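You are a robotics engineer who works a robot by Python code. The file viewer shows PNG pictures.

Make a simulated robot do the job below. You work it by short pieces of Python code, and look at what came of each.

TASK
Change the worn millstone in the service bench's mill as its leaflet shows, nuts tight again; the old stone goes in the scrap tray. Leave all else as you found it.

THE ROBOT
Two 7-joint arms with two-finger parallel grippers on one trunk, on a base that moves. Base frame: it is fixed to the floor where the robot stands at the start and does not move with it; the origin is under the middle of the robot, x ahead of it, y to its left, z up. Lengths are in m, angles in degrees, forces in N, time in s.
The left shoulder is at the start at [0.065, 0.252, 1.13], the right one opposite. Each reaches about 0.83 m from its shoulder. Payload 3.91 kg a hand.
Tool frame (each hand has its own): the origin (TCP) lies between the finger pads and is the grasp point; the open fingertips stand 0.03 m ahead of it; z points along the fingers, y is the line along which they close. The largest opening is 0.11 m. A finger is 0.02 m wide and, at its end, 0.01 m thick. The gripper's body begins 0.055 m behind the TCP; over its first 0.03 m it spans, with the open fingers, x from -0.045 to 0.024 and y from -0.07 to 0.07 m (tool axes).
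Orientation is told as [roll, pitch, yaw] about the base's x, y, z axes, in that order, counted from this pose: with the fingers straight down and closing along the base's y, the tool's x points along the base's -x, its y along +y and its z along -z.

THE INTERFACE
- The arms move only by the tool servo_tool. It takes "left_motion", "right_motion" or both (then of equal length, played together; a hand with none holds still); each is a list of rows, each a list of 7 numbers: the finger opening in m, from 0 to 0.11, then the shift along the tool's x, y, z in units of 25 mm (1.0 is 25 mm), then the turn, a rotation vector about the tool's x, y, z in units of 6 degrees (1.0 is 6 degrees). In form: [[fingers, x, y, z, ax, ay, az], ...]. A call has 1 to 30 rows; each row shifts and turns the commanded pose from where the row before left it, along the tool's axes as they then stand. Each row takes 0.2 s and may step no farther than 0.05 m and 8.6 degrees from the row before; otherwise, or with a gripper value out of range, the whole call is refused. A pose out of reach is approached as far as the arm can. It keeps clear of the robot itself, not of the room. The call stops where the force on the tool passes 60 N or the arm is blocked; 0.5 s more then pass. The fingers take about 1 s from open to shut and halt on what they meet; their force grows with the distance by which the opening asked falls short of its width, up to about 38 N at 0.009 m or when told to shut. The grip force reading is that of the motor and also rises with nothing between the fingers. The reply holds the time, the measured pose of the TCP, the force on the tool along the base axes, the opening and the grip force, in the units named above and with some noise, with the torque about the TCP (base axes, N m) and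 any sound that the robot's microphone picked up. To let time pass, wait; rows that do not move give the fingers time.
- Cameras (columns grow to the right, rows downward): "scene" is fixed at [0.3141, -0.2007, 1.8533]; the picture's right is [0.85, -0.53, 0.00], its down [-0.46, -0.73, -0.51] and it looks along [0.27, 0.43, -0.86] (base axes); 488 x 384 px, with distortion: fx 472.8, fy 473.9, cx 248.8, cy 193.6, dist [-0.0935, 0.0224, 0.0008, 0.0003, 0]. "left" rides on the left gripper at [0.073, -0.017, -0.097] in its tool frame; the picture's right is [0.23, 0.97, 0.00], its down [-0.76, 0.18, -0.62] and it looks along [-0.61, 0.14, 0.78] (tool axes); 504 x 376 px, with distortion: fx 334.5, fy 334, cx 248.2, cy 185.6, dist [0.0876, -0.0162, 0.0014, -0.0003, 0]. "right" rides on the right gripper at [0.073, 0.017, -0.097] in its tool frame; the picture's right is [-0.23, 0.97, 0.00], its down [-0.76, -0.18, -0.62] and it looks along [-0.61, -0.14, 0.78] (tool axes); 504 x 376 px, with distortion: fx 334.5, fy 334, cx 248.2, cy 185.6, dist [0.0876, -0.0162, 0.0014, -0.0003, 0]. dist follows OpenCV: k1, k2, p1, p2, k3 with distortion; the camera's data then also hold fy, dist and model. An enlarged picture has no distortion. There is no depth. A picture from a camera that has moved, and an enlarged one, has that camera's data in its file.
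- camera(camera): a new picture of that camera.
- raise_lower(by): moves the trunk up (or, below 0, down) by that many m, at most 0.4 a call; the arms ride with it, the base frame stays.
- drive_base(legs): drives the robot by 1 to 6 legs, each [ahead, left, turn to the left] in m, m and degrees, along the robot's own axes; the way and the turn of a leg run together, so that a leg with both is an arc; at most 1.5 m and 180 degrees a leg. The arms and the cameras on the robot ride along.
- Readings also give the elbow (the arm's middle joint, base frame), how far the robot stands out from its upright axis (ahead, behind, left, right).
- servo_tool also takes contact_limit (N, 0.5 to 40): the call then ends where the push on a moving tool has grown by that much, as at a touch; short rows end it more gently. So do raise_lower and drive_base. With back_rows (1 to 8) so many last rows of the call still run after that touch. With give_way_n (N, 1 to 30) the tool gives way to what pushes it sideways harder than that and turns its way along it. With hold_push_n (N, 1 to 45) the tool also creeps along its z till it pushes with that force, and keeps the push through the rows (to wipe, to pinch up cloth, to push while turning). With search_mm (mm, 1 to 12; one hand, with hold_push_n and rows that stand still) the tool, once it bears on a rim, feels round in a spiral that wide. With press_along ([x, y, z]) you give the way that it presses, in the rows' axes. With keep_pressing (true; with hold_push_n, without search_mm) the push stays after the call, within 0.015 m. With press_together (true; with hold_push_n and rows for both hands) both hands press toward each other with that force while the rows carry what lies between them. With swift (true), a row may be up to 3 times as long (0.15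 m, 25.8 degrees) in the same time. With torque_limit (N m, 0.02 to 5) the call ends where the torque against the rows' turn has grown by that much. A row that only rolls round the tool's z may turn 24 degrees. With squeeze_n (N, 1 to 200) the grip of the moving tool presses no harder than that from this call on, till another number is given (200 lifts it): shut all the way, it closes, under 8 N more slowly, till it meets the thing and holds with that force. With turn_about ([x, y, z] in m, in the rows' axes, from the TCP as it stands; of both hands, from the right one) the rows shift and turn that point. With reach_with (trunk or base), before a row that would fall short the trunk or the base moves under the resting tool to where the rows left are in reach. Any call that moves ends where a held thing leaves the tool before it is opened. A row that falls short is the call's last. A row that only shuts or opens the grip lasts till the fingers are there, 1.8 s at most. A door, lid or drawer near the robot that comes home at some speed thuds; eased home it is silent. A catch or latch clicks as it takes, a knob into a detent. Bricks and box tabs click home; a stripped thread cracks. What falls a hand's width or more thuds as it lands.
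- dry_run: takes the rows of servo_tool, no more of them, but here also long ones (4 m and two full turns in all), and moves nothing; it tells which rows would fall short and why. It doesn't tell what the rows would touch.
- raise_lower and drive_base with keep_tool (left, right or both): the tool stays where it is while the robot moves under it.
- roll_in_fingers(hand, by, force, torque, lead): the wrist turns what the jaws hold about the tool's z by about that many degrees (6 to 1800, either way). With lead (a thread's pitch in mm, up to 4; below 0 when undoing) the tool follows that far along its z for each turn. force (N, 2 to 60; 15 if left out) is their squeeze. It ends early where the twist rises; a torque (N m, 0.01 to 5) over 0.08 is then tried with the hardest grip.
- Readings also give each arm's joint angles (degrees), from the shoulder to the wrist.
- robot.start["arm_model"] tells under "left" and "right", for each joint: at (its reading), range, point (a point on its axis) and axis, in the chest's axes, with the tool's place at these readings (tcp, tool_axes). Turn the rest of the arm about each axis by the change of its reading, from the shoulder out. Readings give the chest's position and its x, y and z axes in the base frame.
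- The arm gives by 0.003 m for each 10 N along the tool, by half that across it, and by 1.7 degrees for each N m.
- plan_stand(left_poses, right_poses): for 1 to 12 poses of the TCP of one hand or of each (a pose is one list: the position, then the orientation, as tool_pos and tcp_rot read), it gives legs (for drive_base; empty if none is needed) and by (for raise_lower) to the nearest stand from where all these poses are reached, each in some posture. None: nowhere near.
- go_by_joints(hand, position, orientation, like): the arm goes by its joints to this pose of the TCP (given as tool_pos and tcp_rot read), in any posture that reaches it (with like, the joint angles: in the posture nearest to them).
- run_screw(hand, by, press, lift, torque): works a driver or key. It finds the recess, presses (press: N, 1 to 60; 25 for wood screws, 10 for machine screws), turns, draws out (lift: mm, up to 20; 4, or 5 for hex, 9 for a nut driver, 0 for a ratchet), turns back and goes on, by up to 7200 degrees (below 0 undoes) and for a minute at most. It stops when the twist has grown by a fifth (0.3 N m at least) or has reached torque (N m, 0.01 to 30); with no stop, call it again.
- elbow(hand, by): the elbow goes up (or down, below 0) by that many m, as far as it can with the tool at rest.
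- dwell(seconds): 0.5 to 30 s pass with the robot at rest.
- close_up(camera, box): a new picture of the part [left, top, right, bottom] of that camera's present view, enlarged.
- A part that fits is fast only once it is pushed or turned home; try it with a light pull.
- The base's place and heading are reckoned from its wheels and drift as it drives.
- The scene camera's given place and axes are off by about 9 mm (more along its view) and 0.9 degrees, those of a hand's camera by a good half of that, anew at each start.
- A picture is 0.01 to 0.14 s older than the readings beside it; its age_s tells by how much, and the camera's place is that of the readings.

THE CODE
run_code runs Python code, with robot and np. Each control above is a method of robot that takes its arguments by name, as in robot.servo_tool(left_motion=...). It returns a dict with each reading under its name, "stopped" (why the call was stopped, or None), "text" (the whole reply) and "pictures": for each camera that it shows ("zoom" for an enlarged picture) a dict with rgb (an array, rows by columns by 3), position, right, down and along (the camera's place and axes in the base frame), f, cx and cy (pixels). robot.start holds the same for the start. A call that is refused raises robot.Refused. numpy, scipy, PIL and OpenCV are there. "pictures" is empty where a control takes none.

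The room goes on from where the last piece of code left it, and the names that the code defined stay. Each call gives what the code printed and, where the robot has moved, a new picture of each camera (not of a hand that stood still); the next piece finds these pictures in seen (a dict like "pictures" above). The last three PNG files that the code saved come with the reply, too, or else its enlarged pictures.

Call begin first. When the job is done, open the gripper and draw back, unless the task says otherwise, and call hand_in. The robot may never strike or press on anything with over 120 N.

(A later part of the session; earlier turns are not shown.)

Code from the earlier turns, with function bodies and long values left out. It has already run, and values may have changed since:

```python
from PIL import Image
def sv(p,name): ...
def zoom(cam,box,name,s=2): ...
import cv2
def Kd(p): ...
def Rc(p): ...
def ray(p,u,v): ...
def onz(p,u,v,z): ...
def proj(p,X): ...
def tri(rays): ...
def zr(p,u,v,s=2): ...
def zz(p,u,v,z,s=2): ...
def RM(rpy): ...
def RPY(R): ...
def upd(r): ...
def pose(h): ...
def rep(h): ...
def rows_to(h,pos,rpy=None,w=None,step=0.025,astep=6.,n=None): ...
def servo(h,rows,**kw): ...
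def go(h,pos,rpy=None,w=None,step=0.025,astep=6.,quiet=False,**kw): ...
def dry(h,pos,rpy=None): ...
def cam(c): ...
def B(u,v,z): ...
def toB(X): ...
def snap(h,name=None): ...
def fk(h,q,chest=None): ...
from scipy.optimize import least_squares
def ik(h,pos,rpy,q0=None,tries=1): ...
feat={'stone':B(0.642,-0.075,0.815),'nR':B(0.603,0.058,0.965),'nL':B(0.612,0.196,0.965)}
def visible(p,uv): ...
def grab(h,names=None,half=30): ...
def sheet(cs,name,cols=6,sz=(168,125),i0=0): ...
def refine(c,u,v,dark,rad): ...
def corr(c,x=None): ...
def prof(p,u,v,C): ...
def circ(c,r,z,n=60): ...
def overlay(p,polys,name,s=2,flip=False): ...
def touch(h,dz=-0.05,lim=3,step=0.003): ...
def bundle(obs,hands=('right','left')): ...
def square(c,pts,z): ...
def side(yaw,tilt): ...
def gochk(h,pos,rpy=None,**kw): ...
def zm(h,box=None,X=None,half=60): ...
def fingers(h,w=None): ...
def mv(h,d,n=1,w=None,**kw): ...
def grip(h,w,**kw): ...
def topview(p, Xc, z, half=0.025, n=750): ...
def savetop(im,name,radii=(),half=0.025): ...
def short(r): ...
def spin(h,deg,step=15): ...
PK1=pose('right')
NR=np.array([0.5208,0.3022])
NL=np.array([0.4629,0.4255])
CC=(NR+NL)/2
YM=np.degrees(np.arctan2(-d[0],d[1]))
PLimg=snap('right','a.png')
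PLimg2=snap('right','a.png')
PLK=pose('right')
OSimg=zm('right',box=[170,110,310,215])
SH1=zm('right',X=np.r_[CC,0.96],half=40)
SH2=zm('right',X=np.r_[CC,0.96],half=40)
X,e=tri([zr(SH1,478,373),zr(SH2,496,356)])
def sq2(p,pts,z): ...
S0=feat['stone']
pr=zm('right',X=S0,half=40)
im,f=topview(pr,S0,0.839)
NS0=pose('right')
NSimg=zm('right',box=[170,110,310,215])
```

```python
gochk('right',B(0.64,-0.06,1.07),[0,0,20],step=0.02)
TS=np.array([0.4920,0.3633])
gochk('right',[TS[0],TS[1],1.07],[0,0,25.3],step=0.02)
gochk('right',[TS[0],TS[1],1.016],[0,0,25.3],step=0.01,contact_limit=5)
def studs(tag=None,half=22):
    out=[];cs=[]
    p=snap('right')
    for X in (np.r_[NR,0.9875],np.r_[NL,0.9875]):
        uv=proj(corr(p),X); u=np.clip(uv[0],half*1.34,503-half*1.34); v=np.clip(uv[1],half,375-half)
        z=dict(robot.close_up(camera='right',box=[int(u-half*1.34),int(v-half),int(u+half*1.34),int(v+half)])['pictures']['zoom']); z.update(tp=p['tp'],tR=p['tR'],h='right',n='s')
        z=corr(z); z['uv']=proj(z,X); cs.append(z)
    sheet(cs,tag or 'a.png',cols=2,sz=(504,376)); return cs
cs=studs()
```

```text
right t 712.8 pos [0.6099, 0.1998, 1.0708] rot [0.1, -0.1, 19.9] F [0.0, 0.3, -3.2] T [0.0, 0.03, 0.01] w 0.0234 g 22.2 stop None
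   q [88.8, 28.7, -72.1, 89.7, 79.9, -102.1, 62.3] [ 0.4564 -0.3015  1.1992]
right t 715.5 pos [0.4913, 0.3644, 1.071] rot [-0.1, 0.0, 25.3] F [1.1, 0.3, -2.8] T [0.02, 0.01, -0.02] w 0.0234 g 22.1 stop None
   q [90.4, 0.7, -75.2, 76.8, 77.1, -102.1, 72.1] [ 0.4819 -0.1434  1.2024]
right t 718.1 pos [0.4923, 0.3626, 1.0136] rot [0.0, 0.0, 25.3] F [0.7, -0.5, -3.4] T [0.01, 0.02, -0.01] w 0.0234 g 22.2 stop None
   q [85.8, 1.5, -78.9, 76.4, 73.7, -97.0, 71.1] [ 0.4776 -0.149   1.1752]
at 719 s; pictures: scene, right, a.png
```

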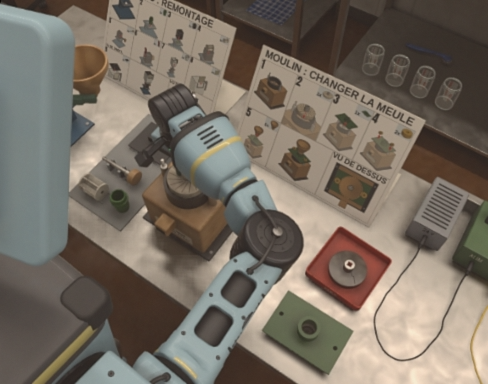

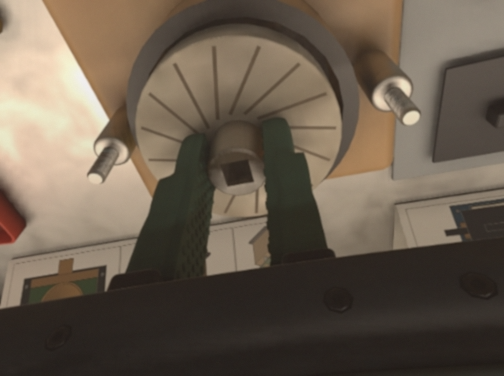

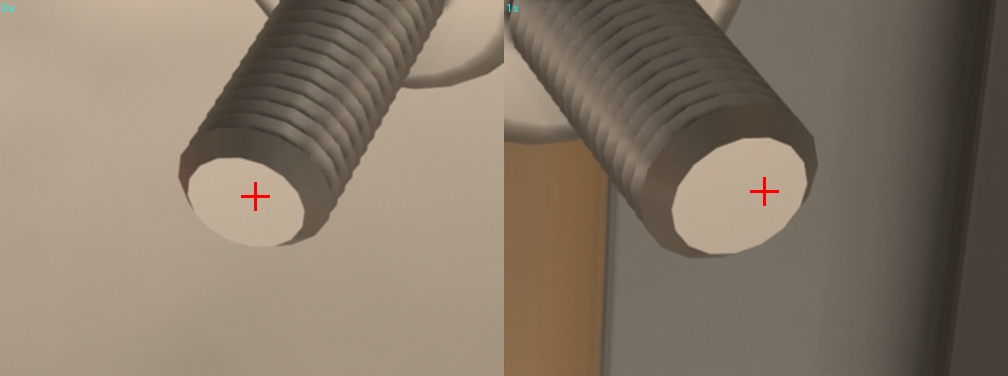

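```python
def midp(cs,uvs,sep=0.136):
    f=lambda z: np.linalg.norm(onz(cs[0],*uvs[0],z[0])-onz(cs[1],*uvs[1],z[0]))-sep
    z=least_squares(f,[0.9875]).x[0]
    a,b=onz(cs[0],*uvs[0],z),onz(cs[1],*uvs[1],z); d=b-a
    return (a+b)/2,np.degrees(np.arctan2(-d[0],d[1]))
M,ang=midp(cs,[(246,202),(235,195.5)]); tp,tR=cs[0]['tp'],cs[0]['tR']; print(M,ang,tp,RPY(tR))
zh=NSimg['tp'][2]-(NS0[0][2]-0.839)
m,l,a=sq2(NSimg,[(358,388),(561,351),(605,513),(413,548)],zh); print(m,l,a)
ht=NSimg['tR'].T@(m-NSimg['tp']); print('hub in tool',ht)
m2,l2,a2=sq2(OSimg,[(360,381),(561,343),(604,504),(414,538)],OSimg['tp'][2]-0.0115); print(OSimg['tR'].T@(m2-OSimg['tp']),l2,a2)
hb=tp+tR@(ht+[0,0,0.039]); print('hub bottom',hb,'need',(M-hb)[:2])
```

```text
[0.4924 0.3631 0.9873] 25.27266750424975 [0.4921 0.3627 1.0139] [ 0.   0.  25.3]
[0.6101 0.2083 0.8575] [0.0111 0.011  0.011  0.0112] 15.490531019522185
hub in tool [ 0.0001 -0.0015  0.0111]
[ 0.0011 -0.0023  0.0115] [0.0112 0.0111 0.0111 0.0111] 25.46217221086676
hub bottom [0.4927 0.3613 0.9638] need [-0.0002  0.0018]
at 719 s; pictures: none, as the robot has not moved
```

```python
mv('right',[-0.0002,0.0017,0])
r=touch('right',-0.038,lim=6,step=0.0015); short(r)
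```

```text
right t 719.1 pos [0.4926, 0.3648, 1.015] rot [-0.1, 0.0, 25.3] F [0.1, 0.4, -2.8] T [0.05, -0.02, 0.02] w 0.0234 g 22.0 stop None
right t 724.9 pos [0.492, 0.3631, 0.9787] rot [0.0, 0.1, 25.3] F [-0.3, 0.9, -2.5] T [0.02, 0.02, -0.02] w 0.0234 g 22.6 stop stopped in row 26 (right hand): the force on the tool changed by as much as was asked; the commanded pose now lies on the row's line, as far along as the tool got
['t: 724.9', "right joints allow a turn about the tool's z of: [120.0, -240.0]", "stopped in row 26 (right hand): the force on the tool changed by as much as was asked; the commanded pose now lies on the row's line, as far along as the tool got"]
at 725 s; pictures: scene, right
```

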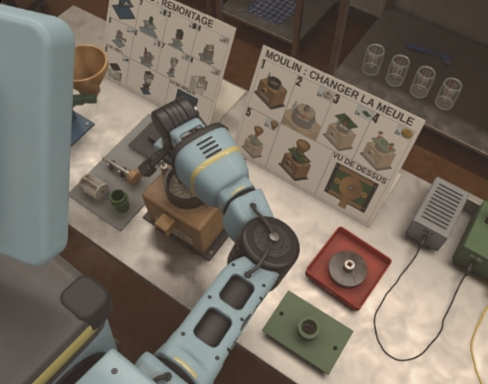

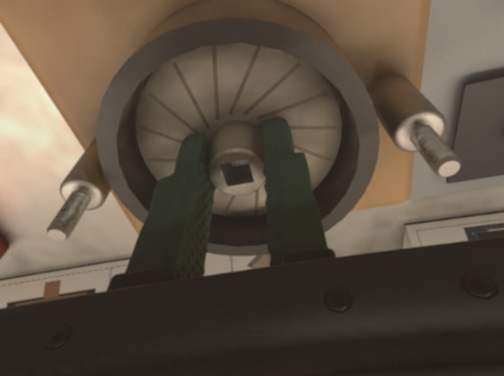

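```python
r=servo('right',[[0.0,0,0,0,0,0,0]]*8,hold_push_n=10); rep('right'); short(r)
p1=zm('right',box=[170,110,310,215]); overlay(p1,[],'a.png')
r=grip('right',0.04)
mv('right',[0,0,0.045],n=5)
pr=zm('right',X=np.r_[CC,0.965],half=90); overlay(pr,[],'b.png')
```

```text
right t 726.6 pos [0.492, 0.3632, 0.9786] rot [0.0, 0.1, 25.3] F [0.7, -0.6, 6.0] T [-0.11, 0.09, 0.02] w 0.0234 g 21.7 stop None
['t: 726.6', "right joints allow a turn about the tool's z of: [120.0, -240.0]"]
right t 728.5 pos [0.4923, 0.3635, 0.9786] rot [0.0, 0.0, 25.3] F [-0.1, 0.1, -0.3] T [-0.03, 0.02, 0.01] w 0.0404 g 0.1 stop None
   meanF [0.09, 0.12, -0.71] []
right t 729.9 pos [0.4924, 0.3647, 1.0201] rot [0.0, 0.0, 25.3] F [-0.5, -0.3, 0.5] T [0.0, 0.01, 0.05] w 0.0404 g 0.1 stop None
at 730 s; pictures: scene, right, a.png, b.png
```

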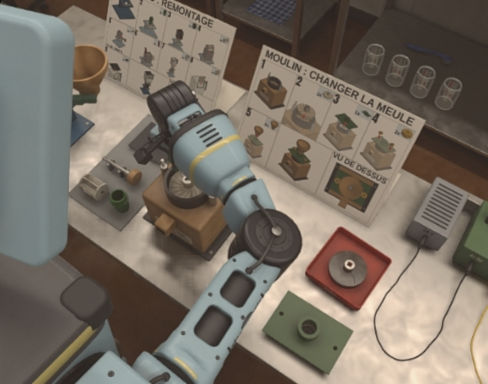

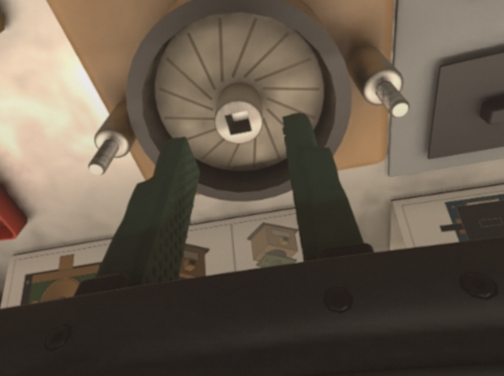

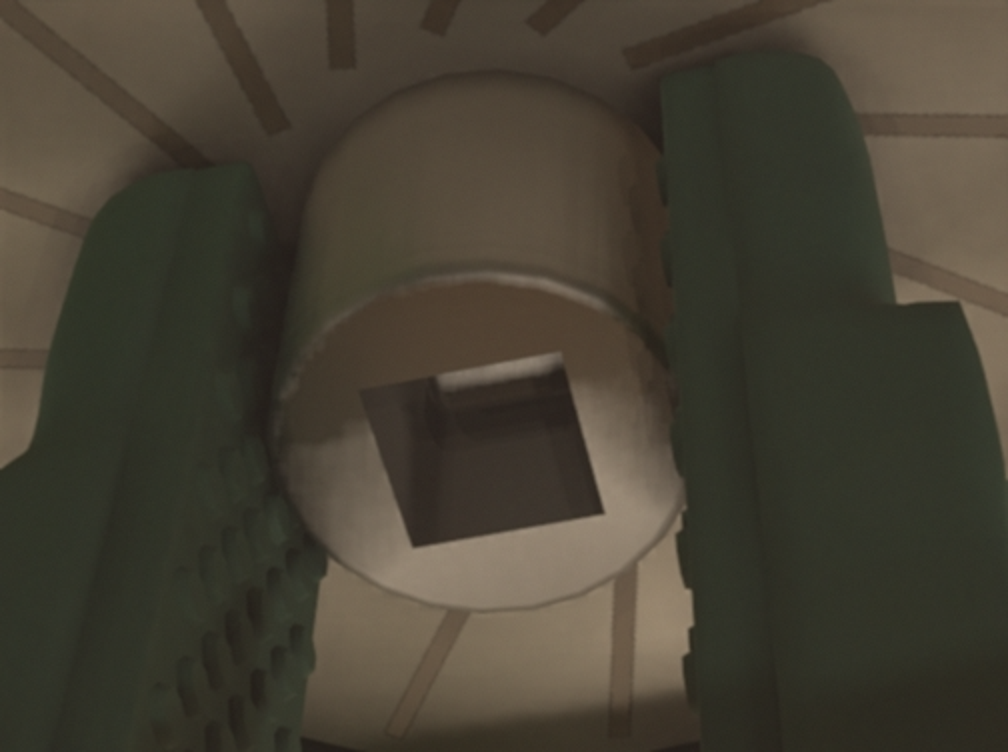

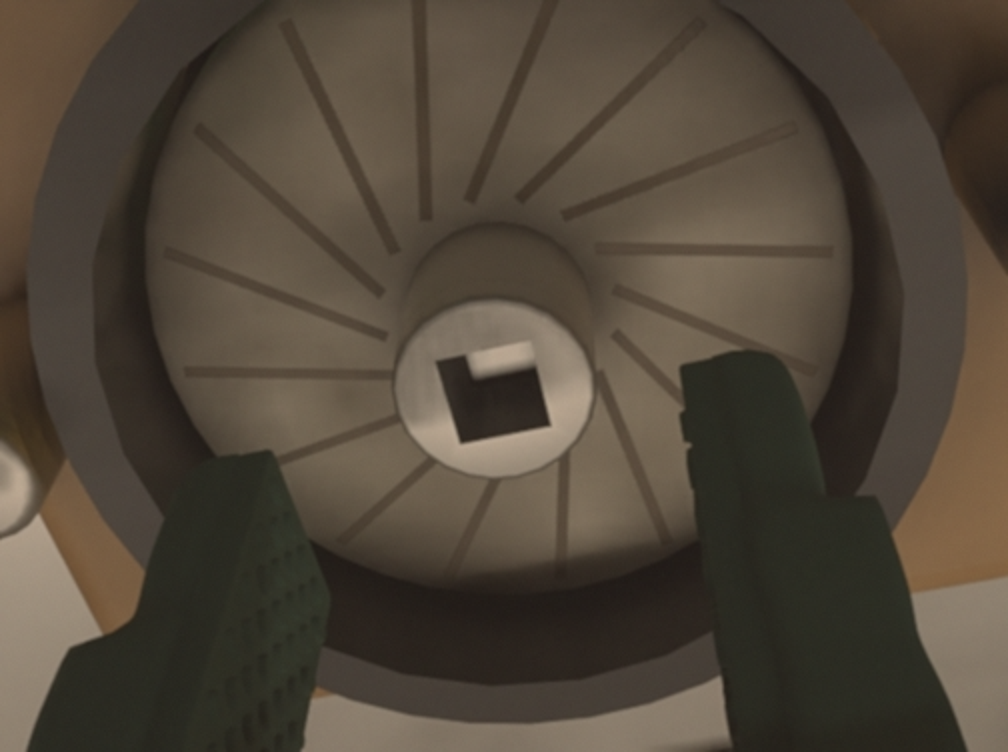

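```python
mv('right',[0,0,0.04],n=3)
PP=PLK[0].copy(); PP[1]-=0.0008
gochk('right',B(0.53,-0.15,1.06),[0,0,YM],w=0.066)
gochk('right',[PP[0],PP[1],0.90],[0,0,YM])
go('right',[PP[0],PP[1],0.865],[0,0,YM],step=0.008,contact_limit=4)
touch('right',-0.014,lim=3,step=0.0015)
mv('right',[0,0,0.0015])
def holes(p,seeds=((100,171),(399,112))):
    g=cv2.cvtColor(p['rgb'],cv2.COLOR_RGB2GRAY)
    return [g[int(v)-14:int(v)+14,int(u)-16:int(u)+16] for u,v in seeds]
pa=snap('right','a.png')
Image.fromarray((0.5*pa['rgb']+0.5*PLimg['rgb']).astype('uint8')).resize((1008,752),Image.BICUBIC).save('b.png')
```

```text
right t 731.4 pos [0.4921, 0.3636, 1.0609] rot [0.0, 0.0, 25.3] F [-0.7, 0.0, 0.5] T [0.03, 0.01, -0.01] w 0.0404 g 0.2 stop None
right t 734.3 pos [0.5449, 0.075, 1.0584] rot [0.0, 0.0, 25.3] F [0.0, -0.8, 0.5] T [-0.03, 0.02, 0.01] w 0.0663 g 0.0 stop None
   q [84.3, 51.7, -71.7, 118.9, 84.4, -99.9, 63.8] [ 0.3763 -0.4127  1.1967]
right t 736.3 pos [0.5671, -0.0292, 0.8985] rot [0.0, 0.1, 25.3] F [0.1, 0.9, 1.0] T [0.0, 0.01, 0.0] w 0.0663 g 0.1 stop None
   q [66.3, 65.8, -79.1, 113.9, 69.5, -77.7, 47.6] [ 0.2926 -0.4617  1.167 ]
right t 738.1 pos [0.5662, -0.0233, 0.8656] rot [0.3, -0.4, 24.7] F [0.2, 0.5, 0.0] T [-0.02, 0.03, 0.03] w 0.0663 g 0.0 stop None
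right t 740.3 pos [0.5672, -0.0225, 0.8535] rot [0.1, -0.4, 24.8] F [0.2, -1.2, -0.3] T [-0.01, 0.02, 0.0] w 0.0663 g 0.1 stop None
right t 740.8 pos [0.5669, -0.0229, 0.854] rot [0.3, -0.2, 24.7] F [-0.5, -0.2, 0.1] T [0.0, 0.0, 0.01] w 0.0663 g 0.0 stop None
at 741 s; pictures: scene, right, a.png, b.png
```

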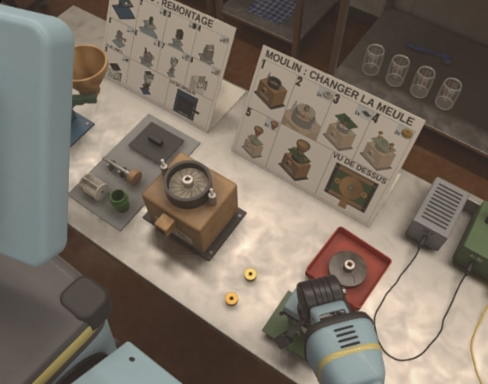

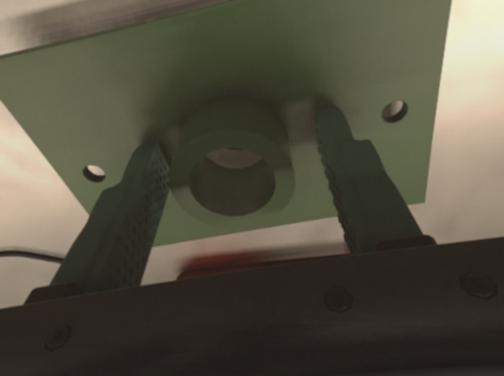

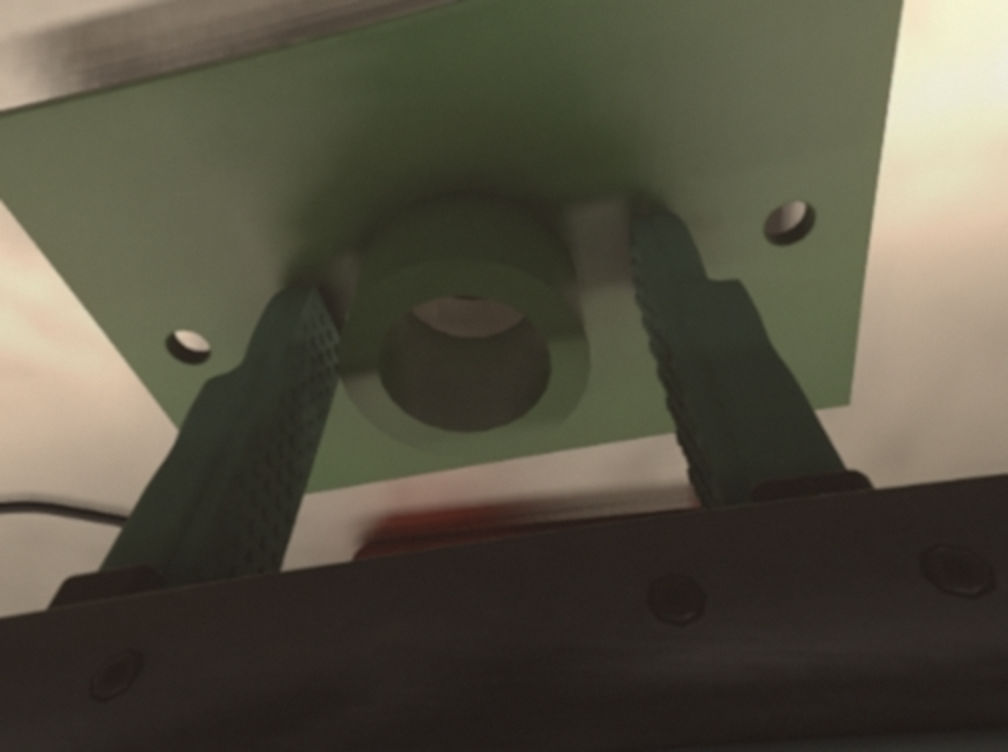

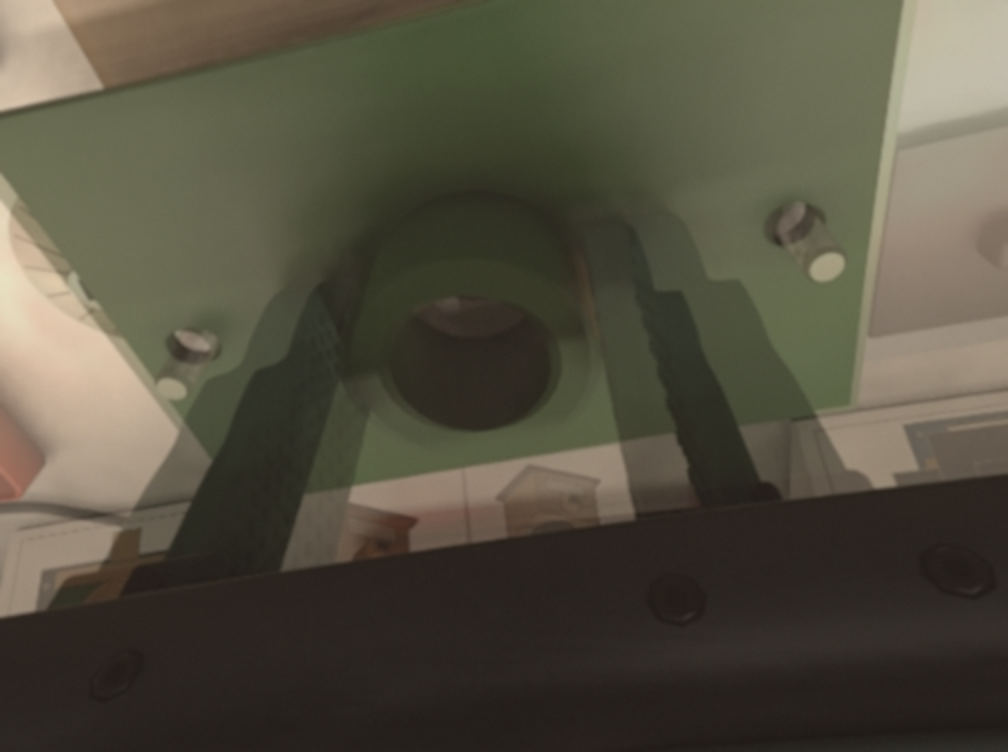

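```python
servo('right',[[0.056,0,-0.002/0.025,-0.0003/0.025,0,0,-0.4/6],[0.056,0,0,0,0,0,0]]); rep('right')
grip('right',0.0,squeeze_n=35)
mv('right',[0,0,0.03],n=5)
def crops2(seeds,half=22,name='a.png'):
    p=snap('right'); cs=[]
    for u,v in seeds:
        z=dict(robot.close_up(camera='right',box=[int(u-half*1.34),int(v-half),int(u+half*1.34),int(v+half)])['pictures']['zoom']); z.update(tp=p['tp'],tR=p['tR'],h='right',n='s')
        cs.append(corr(z))
    sheet(cs,name,cols=2,sz=(504,376)); return cs,p
hs,pa=crops2([(100,171),(399,112)])
Image.fromarray((0.5*pa['rgb']+0.5*PLimg2['rgb']).astype('uint8')).resize((1008,752),Image.BICUBIC).save('b.png')
```

```text
right t 742.1 pos [0.5685, -0.0255, 0.8548] rot [0.1, -0.3, 25.1] F [0.2, -0.7, 0.5] T [-0.01, 0.01, 0.0] w 0.0563 g 0.1 stop None
right t 743.0 pos [0.5685, -0.0254, 0.8546] rot [0.1, -0.3, 25.1] F [0.5, -1.2, -0.4] T [0.08, 0.11, 0.08] w 0.0475 g 38.0 stop None
   meanF [0.02, 0.01, -0.19] []
right t 744.5 pos [0.5666, -0.0233, 0.8856] rot [0.0, -0.3, 25.1] F [-0.2, -0.4, -5.5] T [0.01, 0.03, 0.01] w 0.0475 g 37.9 stop None
at 745 s; pictures: scene, right, a.png, b.png
```

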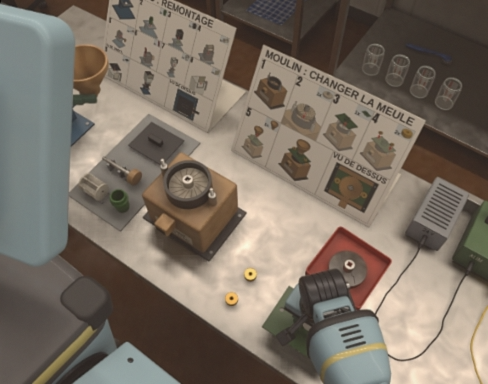

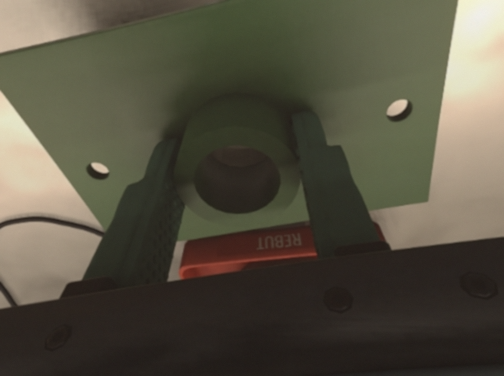

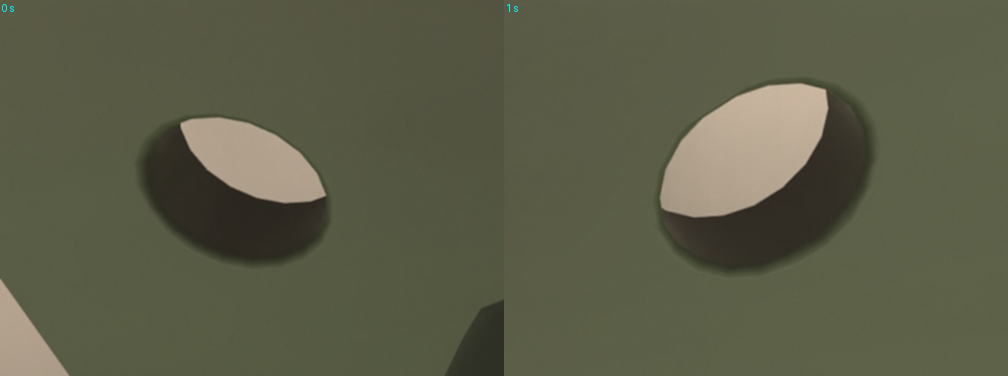

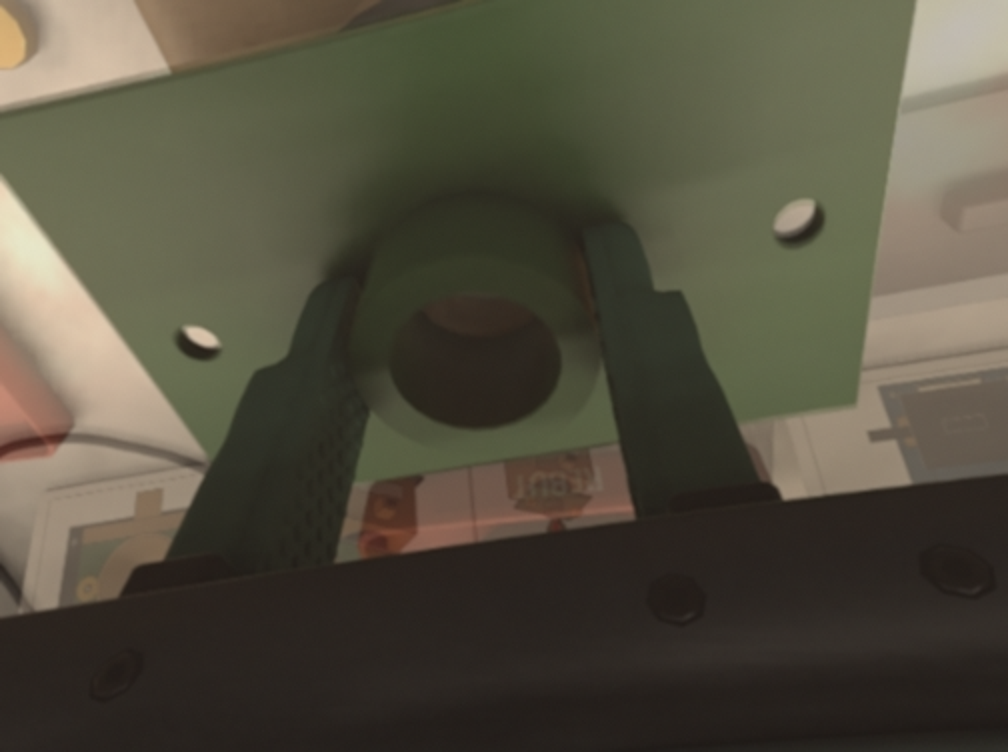

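```python
def midp2(cs,uvs,z0,sep=0.136):
    f=lambda z: np.linalg.norm(onz(cs[0],*uvs[0],z[0])-onz(cs[1],*uvs[1],z[0]))-sep
    z=least_squares(f,[z0]).x[0]
    a,b=onz(cs[0],*uvs[0],z),onz(cs[1],*uvs[1],z); d=b-a
    return (a+b)/2,np.degrees(np.arctan2(-d[0],d[1]))
Hm,ha=midp2(hs,[(234,191),(263,176)],0.855); tp,tR=hs[0]['tp'],hs[0]['tR']
Ht=tR.T@(Hm-tp); dyaw=ha-RPY(tR)[2]; print(Ht,dyaw)
YP=25.27-dyaw; Rp=RM([0,0,YP]); TP=M-Rp@Ht; print(TP,YP)
gochk('right',B(0.52,-0.22,1.075),[0,0,YP],step=0.02)
gochk('right',[TP[0],TP[1],1.075],[0,0,YP],step=0.02)
gochk('right',[TP[0],TP[1],1.04],[0,0,YP],step=0.006,contact_limit=4)
gochk('right',[TP[0],TP[1],1.029],[0,0,YP],step=0.002,contact_limit=4)
pl=zm('left',box=[335,105,455,195]); overlay(pl,[],'b.png')
hs2,pa=crops2([(100,171),(399,112)])
```

```text
[-0.0007 -0.0013  0.0345] 0.38085954894641816
[0.4912 0.364  1.0218] 24.88914045105358
right t 747.4 pos [0.5673, 0.0037, 1.076] rot [-0.2, 0.2, 25.1] F [0.8, -0.2, -5.2] T [-0.02, 0.02, -0.01] w 0.0475 g 37.8 stop None
   q [84.5, 63.5, -68.8, 120.0, 87.8, -99.9, 53.8] [ 0.3215 -0.4535  1.2149]
right t 751.8 pos [0.4883, 0.3655, 1.0744] rot [0.2, -0.2, 25.0] F [-1.0, 0.3, -5.2] T [-0.03, 0.05, 0.0] w 0.0475 g 38.0 stop None
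   q [92.5, 0.9, -77.5, 77.0, 79.8, -100.2, 73.1] [ 0.4856 -0.1437  1.2164]
right t 753.7 pos [0.4933, 0.3631, 1.0411] rot [0.0, -0.1, 24.4] F [-0.5, -0.2, -5.4] T [-0.02, -0.01, 0.0] w 0.0475 g 38.0 stop None
   q [89.9, 1.6, -80.0, 76.5, 78.1, -96.9, 72.5] [ 0.481  -0.1469  1.1982]
right t 755.5 pos [0.4919, 0.365, 1.0285] rot [0.0, 0.1, 25.0] F [1.0, -0.2, -6.1] T [0.01, 0.01, -0.01] w 0.0475 g 38.5 stop None
   q [88.7, 1.5, -80.7, 76.5, 77.2, -96.0, 72.1] [ 0.4785 -0.147   1.1911]
at 757 s; pictures: scene, right, b.png, a.png
```

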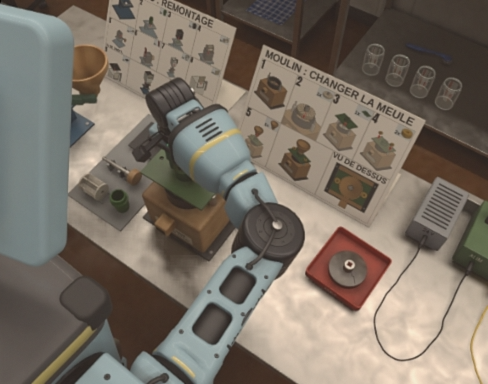

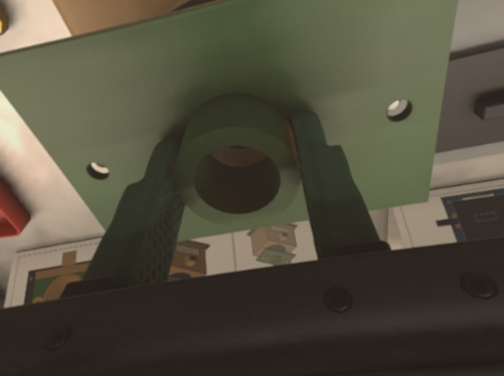

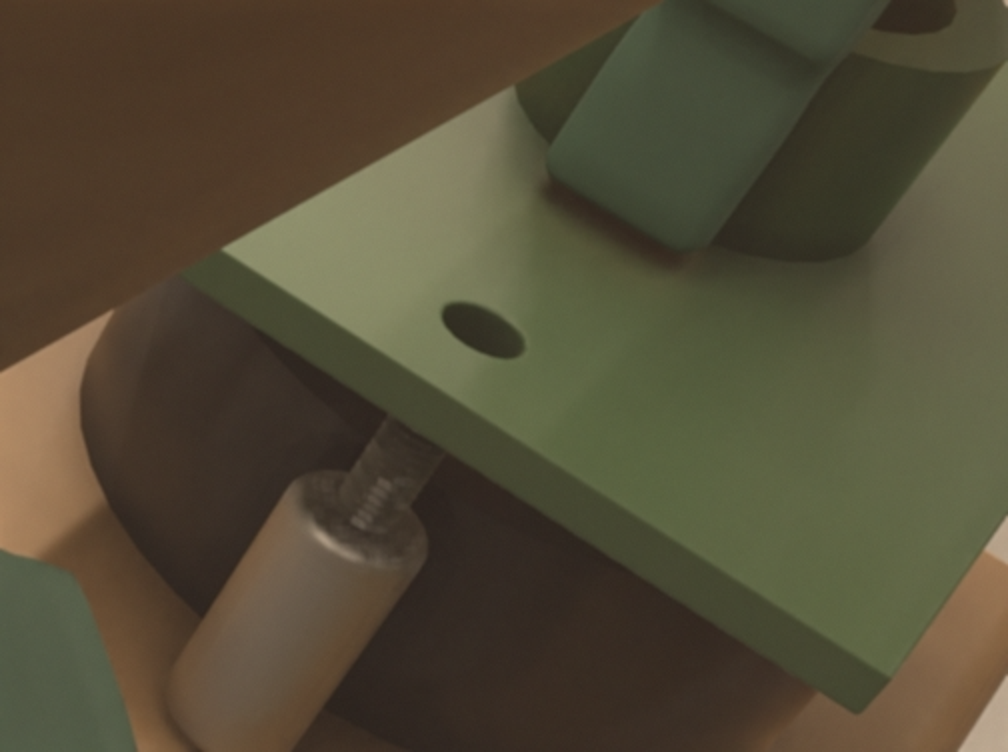

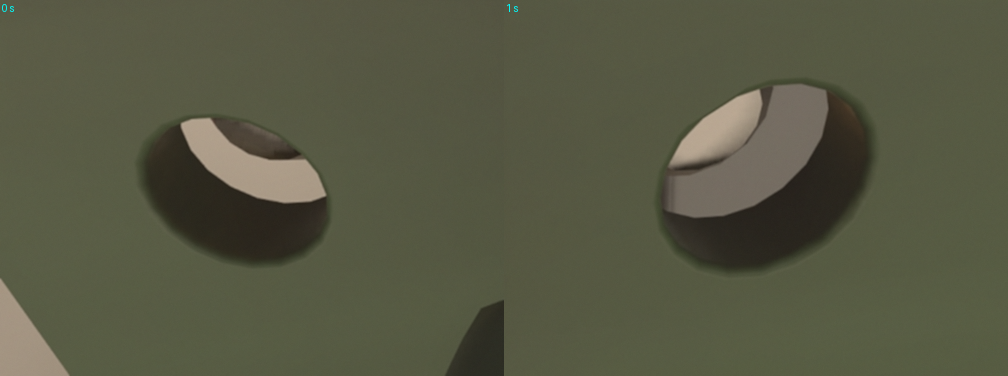

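```python
mv('right',[-0.0004,-0.0007,0])
r=touch('right',-0.028,lim=9,step=0.001); short(r)
pa=snap('right','a.png')
```

```text
right t 757.0 pos [0.4907, 0.3636, 1.0288] rot [0.0, 0.0, 25.0] F [0.1, -0.1, -5.9] T [-0.02, 0.02, -0.03] w 0.0475 g 38.1 stop None
right t 763.3 pos [0.4907, 0.3644, 1.0045] rot [0.0, 0.0, 25.0] F [-0.4, -0.4, -5.0] T [0.01, -0.01, 0.0] w 0.0475 g 37.9 stop stopped in row 28 (right hand): the force on the tool changed by as much as was asked; the commanded pose now lies on the row's line, as far along as the tool got
['t: 763.3', "right joints allow a turn about the tool's z of: [110.0, -240.0]", "stopped in row 28 (right hand): the force on the tool changed by as much as was asked; the commanded pose now lies on the row's line, as far along as the tool got"]
at 764 s; pictures: scene, right, a.png
```

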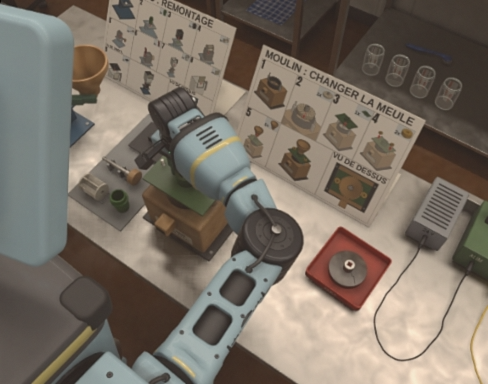

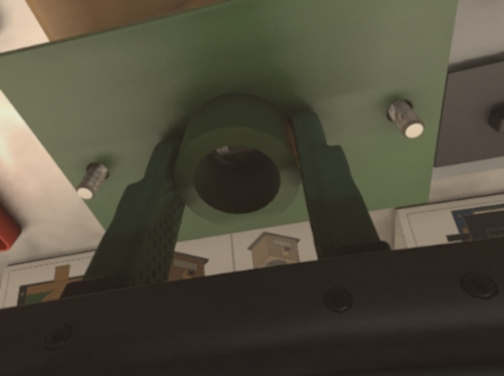

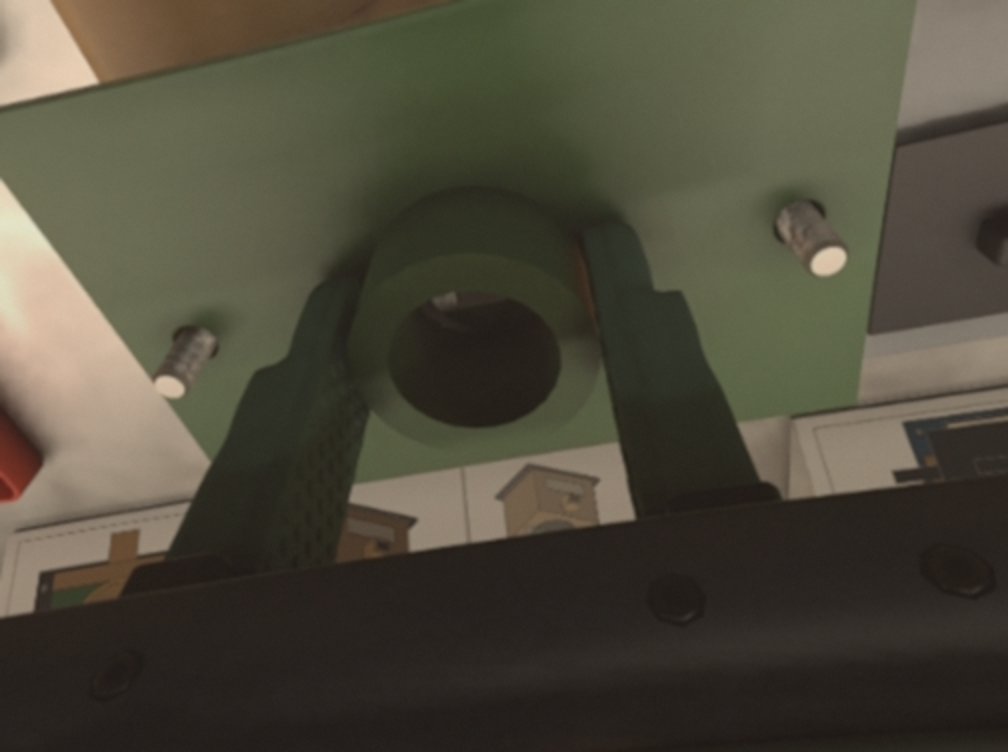

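```python
r=servo('right',[[0.0,0,0,0,0,0,0]]*8,hold_push_n=12); rep('right'); short(r)
grip('right',0.066)
mv('right',[0,0,0.055],n=5)
gochk('right',B(0.55,-0.07,1.06),[0,0,76],w=0.046)
P1=PK1[0]
gochk('right',[P1[0],P1[1],0.85],[0,0,76])
pr=zm('right',X=np.r_[P1[:2],0.813],half=45)
im,f=topview(pr,P1,0.8135); savetop(im,'a.png',(0.0042,0.015)); print(pr['tp']-P1)
```

```text
right t 765.6 pos [0.4904, 0.3645, 1.0047] rot [0.0, 0.0, 25.0] F [2.8, 1.4, 6.6] T [-0.14, 0.05, -0.01] w 0.0475 g 37.8 stop None
['t: 765.6', "right joints allow a turn about the tool's z of: [110.0, -240.0]"]
right t 767.0 pos [0.4906, 0.3649, 1.0051] rot [0.0, 0.0, 25.2] F [-0.7, 0.3, 0.1] T [-0.01, 0.03, 0.01] w 0.0661 g 0.1 stop None
   meanF [-0.02, -0.13, -1.47] []
right t 768.4 pos [0.4905, 0.362, 1.056] rot [0.1, 0.1, 25.2] F [0.2, 0.5, -0.4] T [0.03, 0.01, -0.04] w 0.0661 g 0.1 stop None
right t 770.8 pos [0.5322, 0.1569, 1.0593] rot [0.0, -0.1, 76.2] F [0.2, 0.3, -0.4] T [0.03, 0.01, 0.0] w 0.0459 g 0.2 stop None
   q [87.8, 37.8, -75.7, 111.6, 83.6, -99.6, 19.6] [ 0.4303 -0.3496  1.2011]
right t 773.0 pos [0.5304, 0.154, 0.848] rot [0.1, 0.2, 75.6] F [0.8, 0.6, -0.6] T [0.03, 0.02, 0.0] w 0.0459 g 0.0 stop None
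   q [69.9, 34.8, -88.1, 99.3, 63.3, -79.4, 14.8] [ 0.4067 -0.3332  1.1067]
[-0.001  -0.0016  0.0169]
at 774 s; pictures: scene, right, a.png
```

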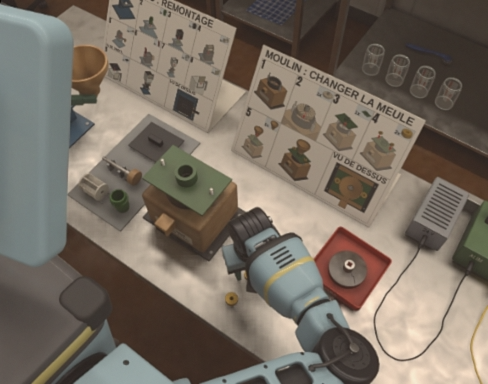

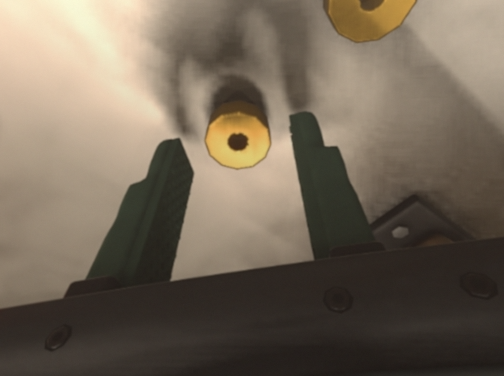

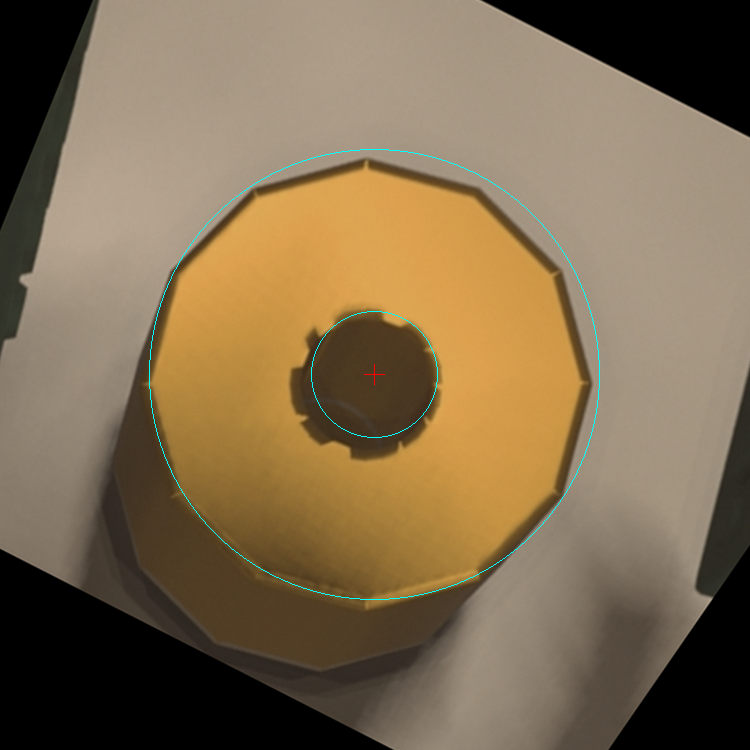

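```python
mv('right',[-0.0008,0.0013,-0.01],n=3,contact_limit=4)
touch('right',-0.012,lim=3,step=0.0015)
mv('right',[0,0,0.001])
grip('right',0.036)
grip('right',0.0,squeeze_n=15)
N1=pose('right')
mv('right',[0,0,0.03],n=3)
gochk('right',B(0.55,-0.06,1.06),[0,0,76])
gochk('right',[NR[0],NR[1],1.06],[0,0,76],step=0.02)
gochk('right',[NR[0],NR[1],1.052],[0,0,76],step=0.004)
NB=[175,85,305,195]
pn=zm('right',box=NB); overlay(pn,[np.r_[NR,0.9875]],'a.png')
```

```text
right t 774.5 pos [0.5302, 0.1552, 0.8392] rot [0.1, 0.2, 75.6] F [-0.3, -0.6, 0.0] T [0.01, -0.01, 0.0] w 0.0459 g 0.1 stop None
right t 776.8 pos [0.5299, 0.1551, 0.8299] rot [0.0, 0.2, 75.6] F [0.4, 0.7, -0.5] T [0.02, -0.01, 0.02] w 0.0459 g 0.1 stop stopped in row 8 (right hand): the force on the tool changed by as much as was asked; the commanded pose now lies on the row's line, as far along as the tool got
right t 777.3 pos [0.5314, 0.1575, 0.8303] rot [0.0, 0.2, 75.6] F [-0.1, -0.2, -0.7] T [-0.02, 0.0, -0.02] w 0.0459 g 0.2 stop None
right t 778.3 pos [0.5315, 0.1575, 0.8304] rot [0.0, 0.2, 75.6] F [0.5, 0.0, 0.0] T [0.02, 0.02, 0.03] w 0.0358 g 0.1 stop None
   meanF [0.19, -0.04, -0.18] []
right t 779.5 pos [0.5315, 0.1575, 0.8303] rot [0.0, 0.2, 75.6] F [-0.1, -0.2, 0.2] T [-0.02, -0.03, -0.02] w 0.0294 g 14.2 stop None
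   meanF [0.17, 0.13, 0.24] []
right t 780.6 pos [0.5309, 0.1568, 0.8608] rot [0.0, 0.2, 75.6] F [0.7, -0.3, -0.5] T [-0.03, 0.0, 0.01] w 0.0294 g 14.4 stop None
right t 782.7 pos [0.5278, 0.1643, 1.062] rot [0.0, 0.0, 76.2] F [-0.8, 0.2, -0.9] T [0.0, 0.01, -0.01] w 0.0294 g 14.3 stop None
   q [87.2, 36.2, -75.2, 111.1, 83.3, -100.5, 20.6] [ 0.4364 -0.3426  1.197 ]
right t 784.6 pos [0.5216, 0.3012, 1.0559] rot [-0.1, 0.0, 76.2] F [-0.4, -0.2, -0.3] T [0.0, 0.04, 0.01] w 0.0294 g 13.8 stop None
   q [90.0, 12.9, -78.1, 87.5, 80.1, -99.2, 20.4] [ 0.4819 -0.2142  1.202 ]
right t 785.5 pos [0.5207, 0.3034, 1.0536] rot [0.0, -0.1, 75.6] F [0.1, 0.2, 0.0] T [-0.04, 0.04, 0.03] w 0.0294 g 13.7 stop None
   q [89.8, 12.6, -78.2, 87.1, 79.8, -99.0, 20.8] [ 0.4792 -0.2132  1.2001]
at 786 s; pictures: scene, right, a.png
```

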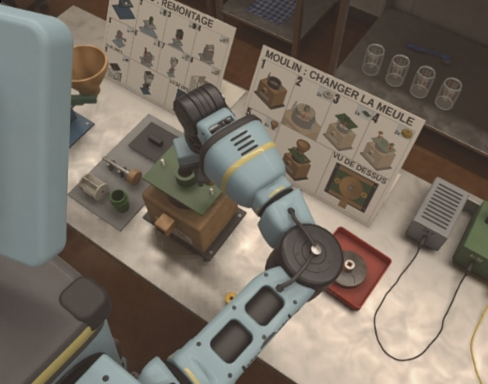

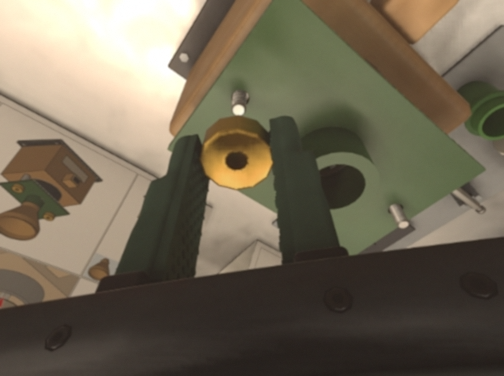

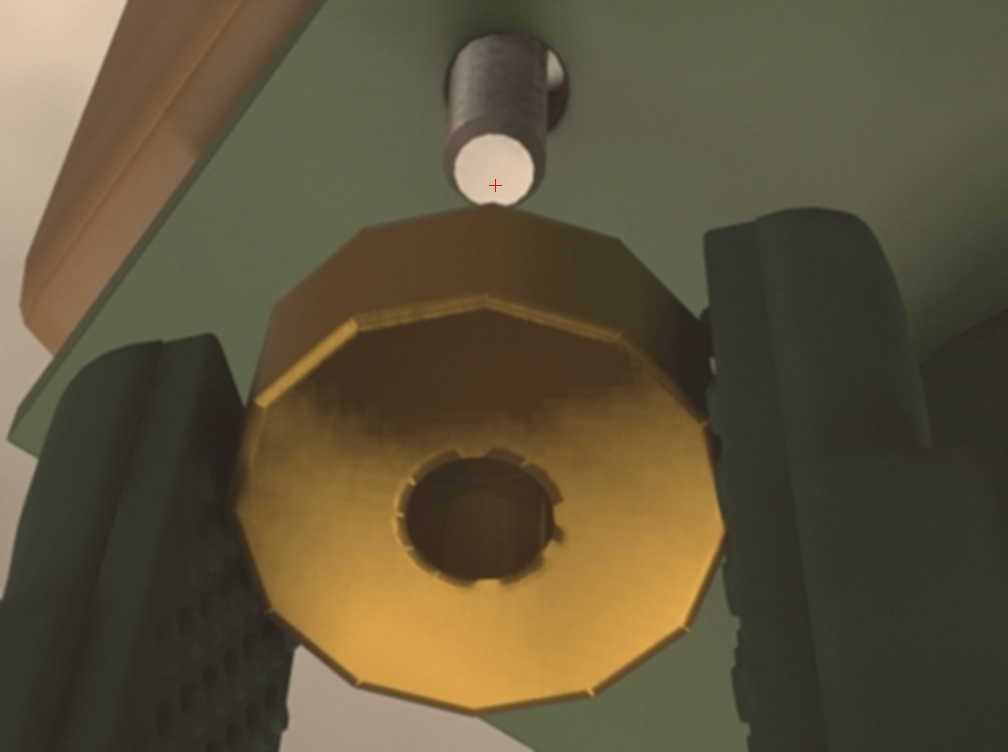

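```python
tp,tR=pn['tp'],pn['tR']
for zt in (0.015,0.017,0.019):
    z=tp[2]-zt
    Pn=np.array([zz(pn,u,v,z) for u,v in [(484,297),(724,530),(476,714),(234,508)]])
    # height of the nut: bottom corner under the top corner
    hb=least_squares(lambda h: (zz(pn,493,204,z-h[0])-Pn[0])[:2],[0.012]).x[0]
    print(zt,tR.T@(Pn.mean(0)-tp),np.linalg.norm(Pn[0]-Pn[2]),np.linalg.norm(Pn[1]-Pn[3]),hb)
for z in (0.985,0.9873): print(z,tR.T@(zz(pn,494,170,z)-tp), np.linalg.norm(zz(pn,454,170,z)-zz(pn,535,170,z)))
```

```text
0.015 [0.0049 0.0008 0.015 ] 0.028995530986062383 0.028357755968669567 0.011019387127894416
0.017 [0.0036 0.0004 0.017 ] 0.029521392917050485 0.028872051234355274 0.011219234344017594
0.019 [0.0023 0.     0.019 ] 0.03004725484803858 0.02938634650004095 0.011419081548126823
0.985 [ 0.0013 -0.0006  0.0685] 0.00624904435640285
0.9873 [ 0.0024 -0.0003  0.0662] 0.006161286586643686
at 786 s; pictures: none, as the robot has not moved
```

```python
mv('right',[0.0005,0.0003,-0.03],n=6)
r=touch('right',-0.018,lim=3,step=0.001); short(r)
pn=zm('right',box=[170,95,310,200]); overlay(pn,[],'a.png')
```

```text
right t 787.5 pos [0.5208, 0.3042, 1.0241] rot [0.0, -0.1, 75.6] F [-0.4, 0.1, -0.9] T [0.01, 0.01, -0.01] w 0.0294 g 14.6 stop None
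right t 791.2 pos [0.5221, 0.3029, 1.0093] rot [0.0, -0.1, 75.6] F [-0.2, 0.0, 1.1] T [0.01, -0.03, -0.01] w 0.0294 g 13.9 stop stopped in row 16 (right hand): the force on the tool changed by as much as was asked; the commanded pose now lies on the row's line, as far along as the tool got
['t: 791.2', "right joints allow a turn about the tool's z of: [160.0, -190.0]", "stopped in row 16 (right hand): the force on the tool changed by as much as was asked; the commanded pose now lies on the row's line, as far along as the tool got"]
at 792 s; pictures: scene, right, a.png
```

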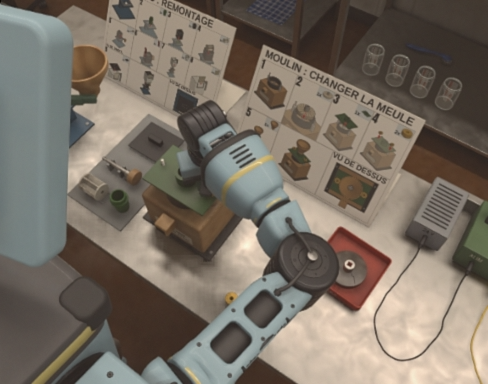

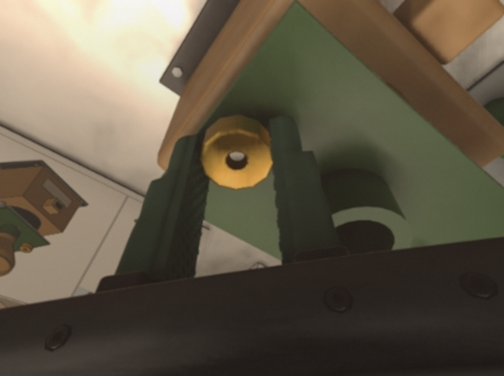

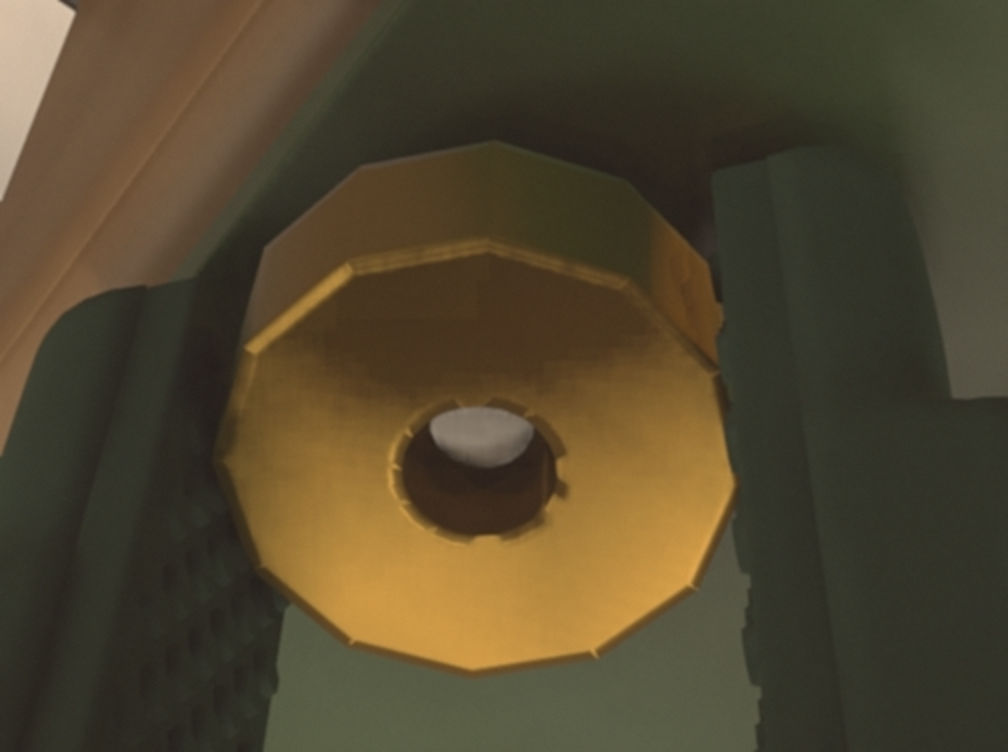

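```python
r=servo('right',[[0.0,0,0,0,0,0,0]]*3+[[0.0,0,0,0,0,0,8/6]]*18+[[0.0,0,0,0,0,0,0]]*2,hold_push_n=4,torque_limit=0.3); rep('right'); short(r)
pn=zm('right',box=[170,95,310,200]); overlay(pn,[],'a.png')
```

```text
right t 796.4 pos [0.5203, 0.3009, 1.0082] rot [-0.3, -0.1, -68.1] F [-0.7, -6.5, 3.0] T [-0.17, -0.04, 0.0] w 0.0294 g 13.9 stop None
['t: 796.4', "right joints allow a turn about the tool's z of: [10.0, -330.0]"]
at 797 s; pictures: scene, right, a.png
```

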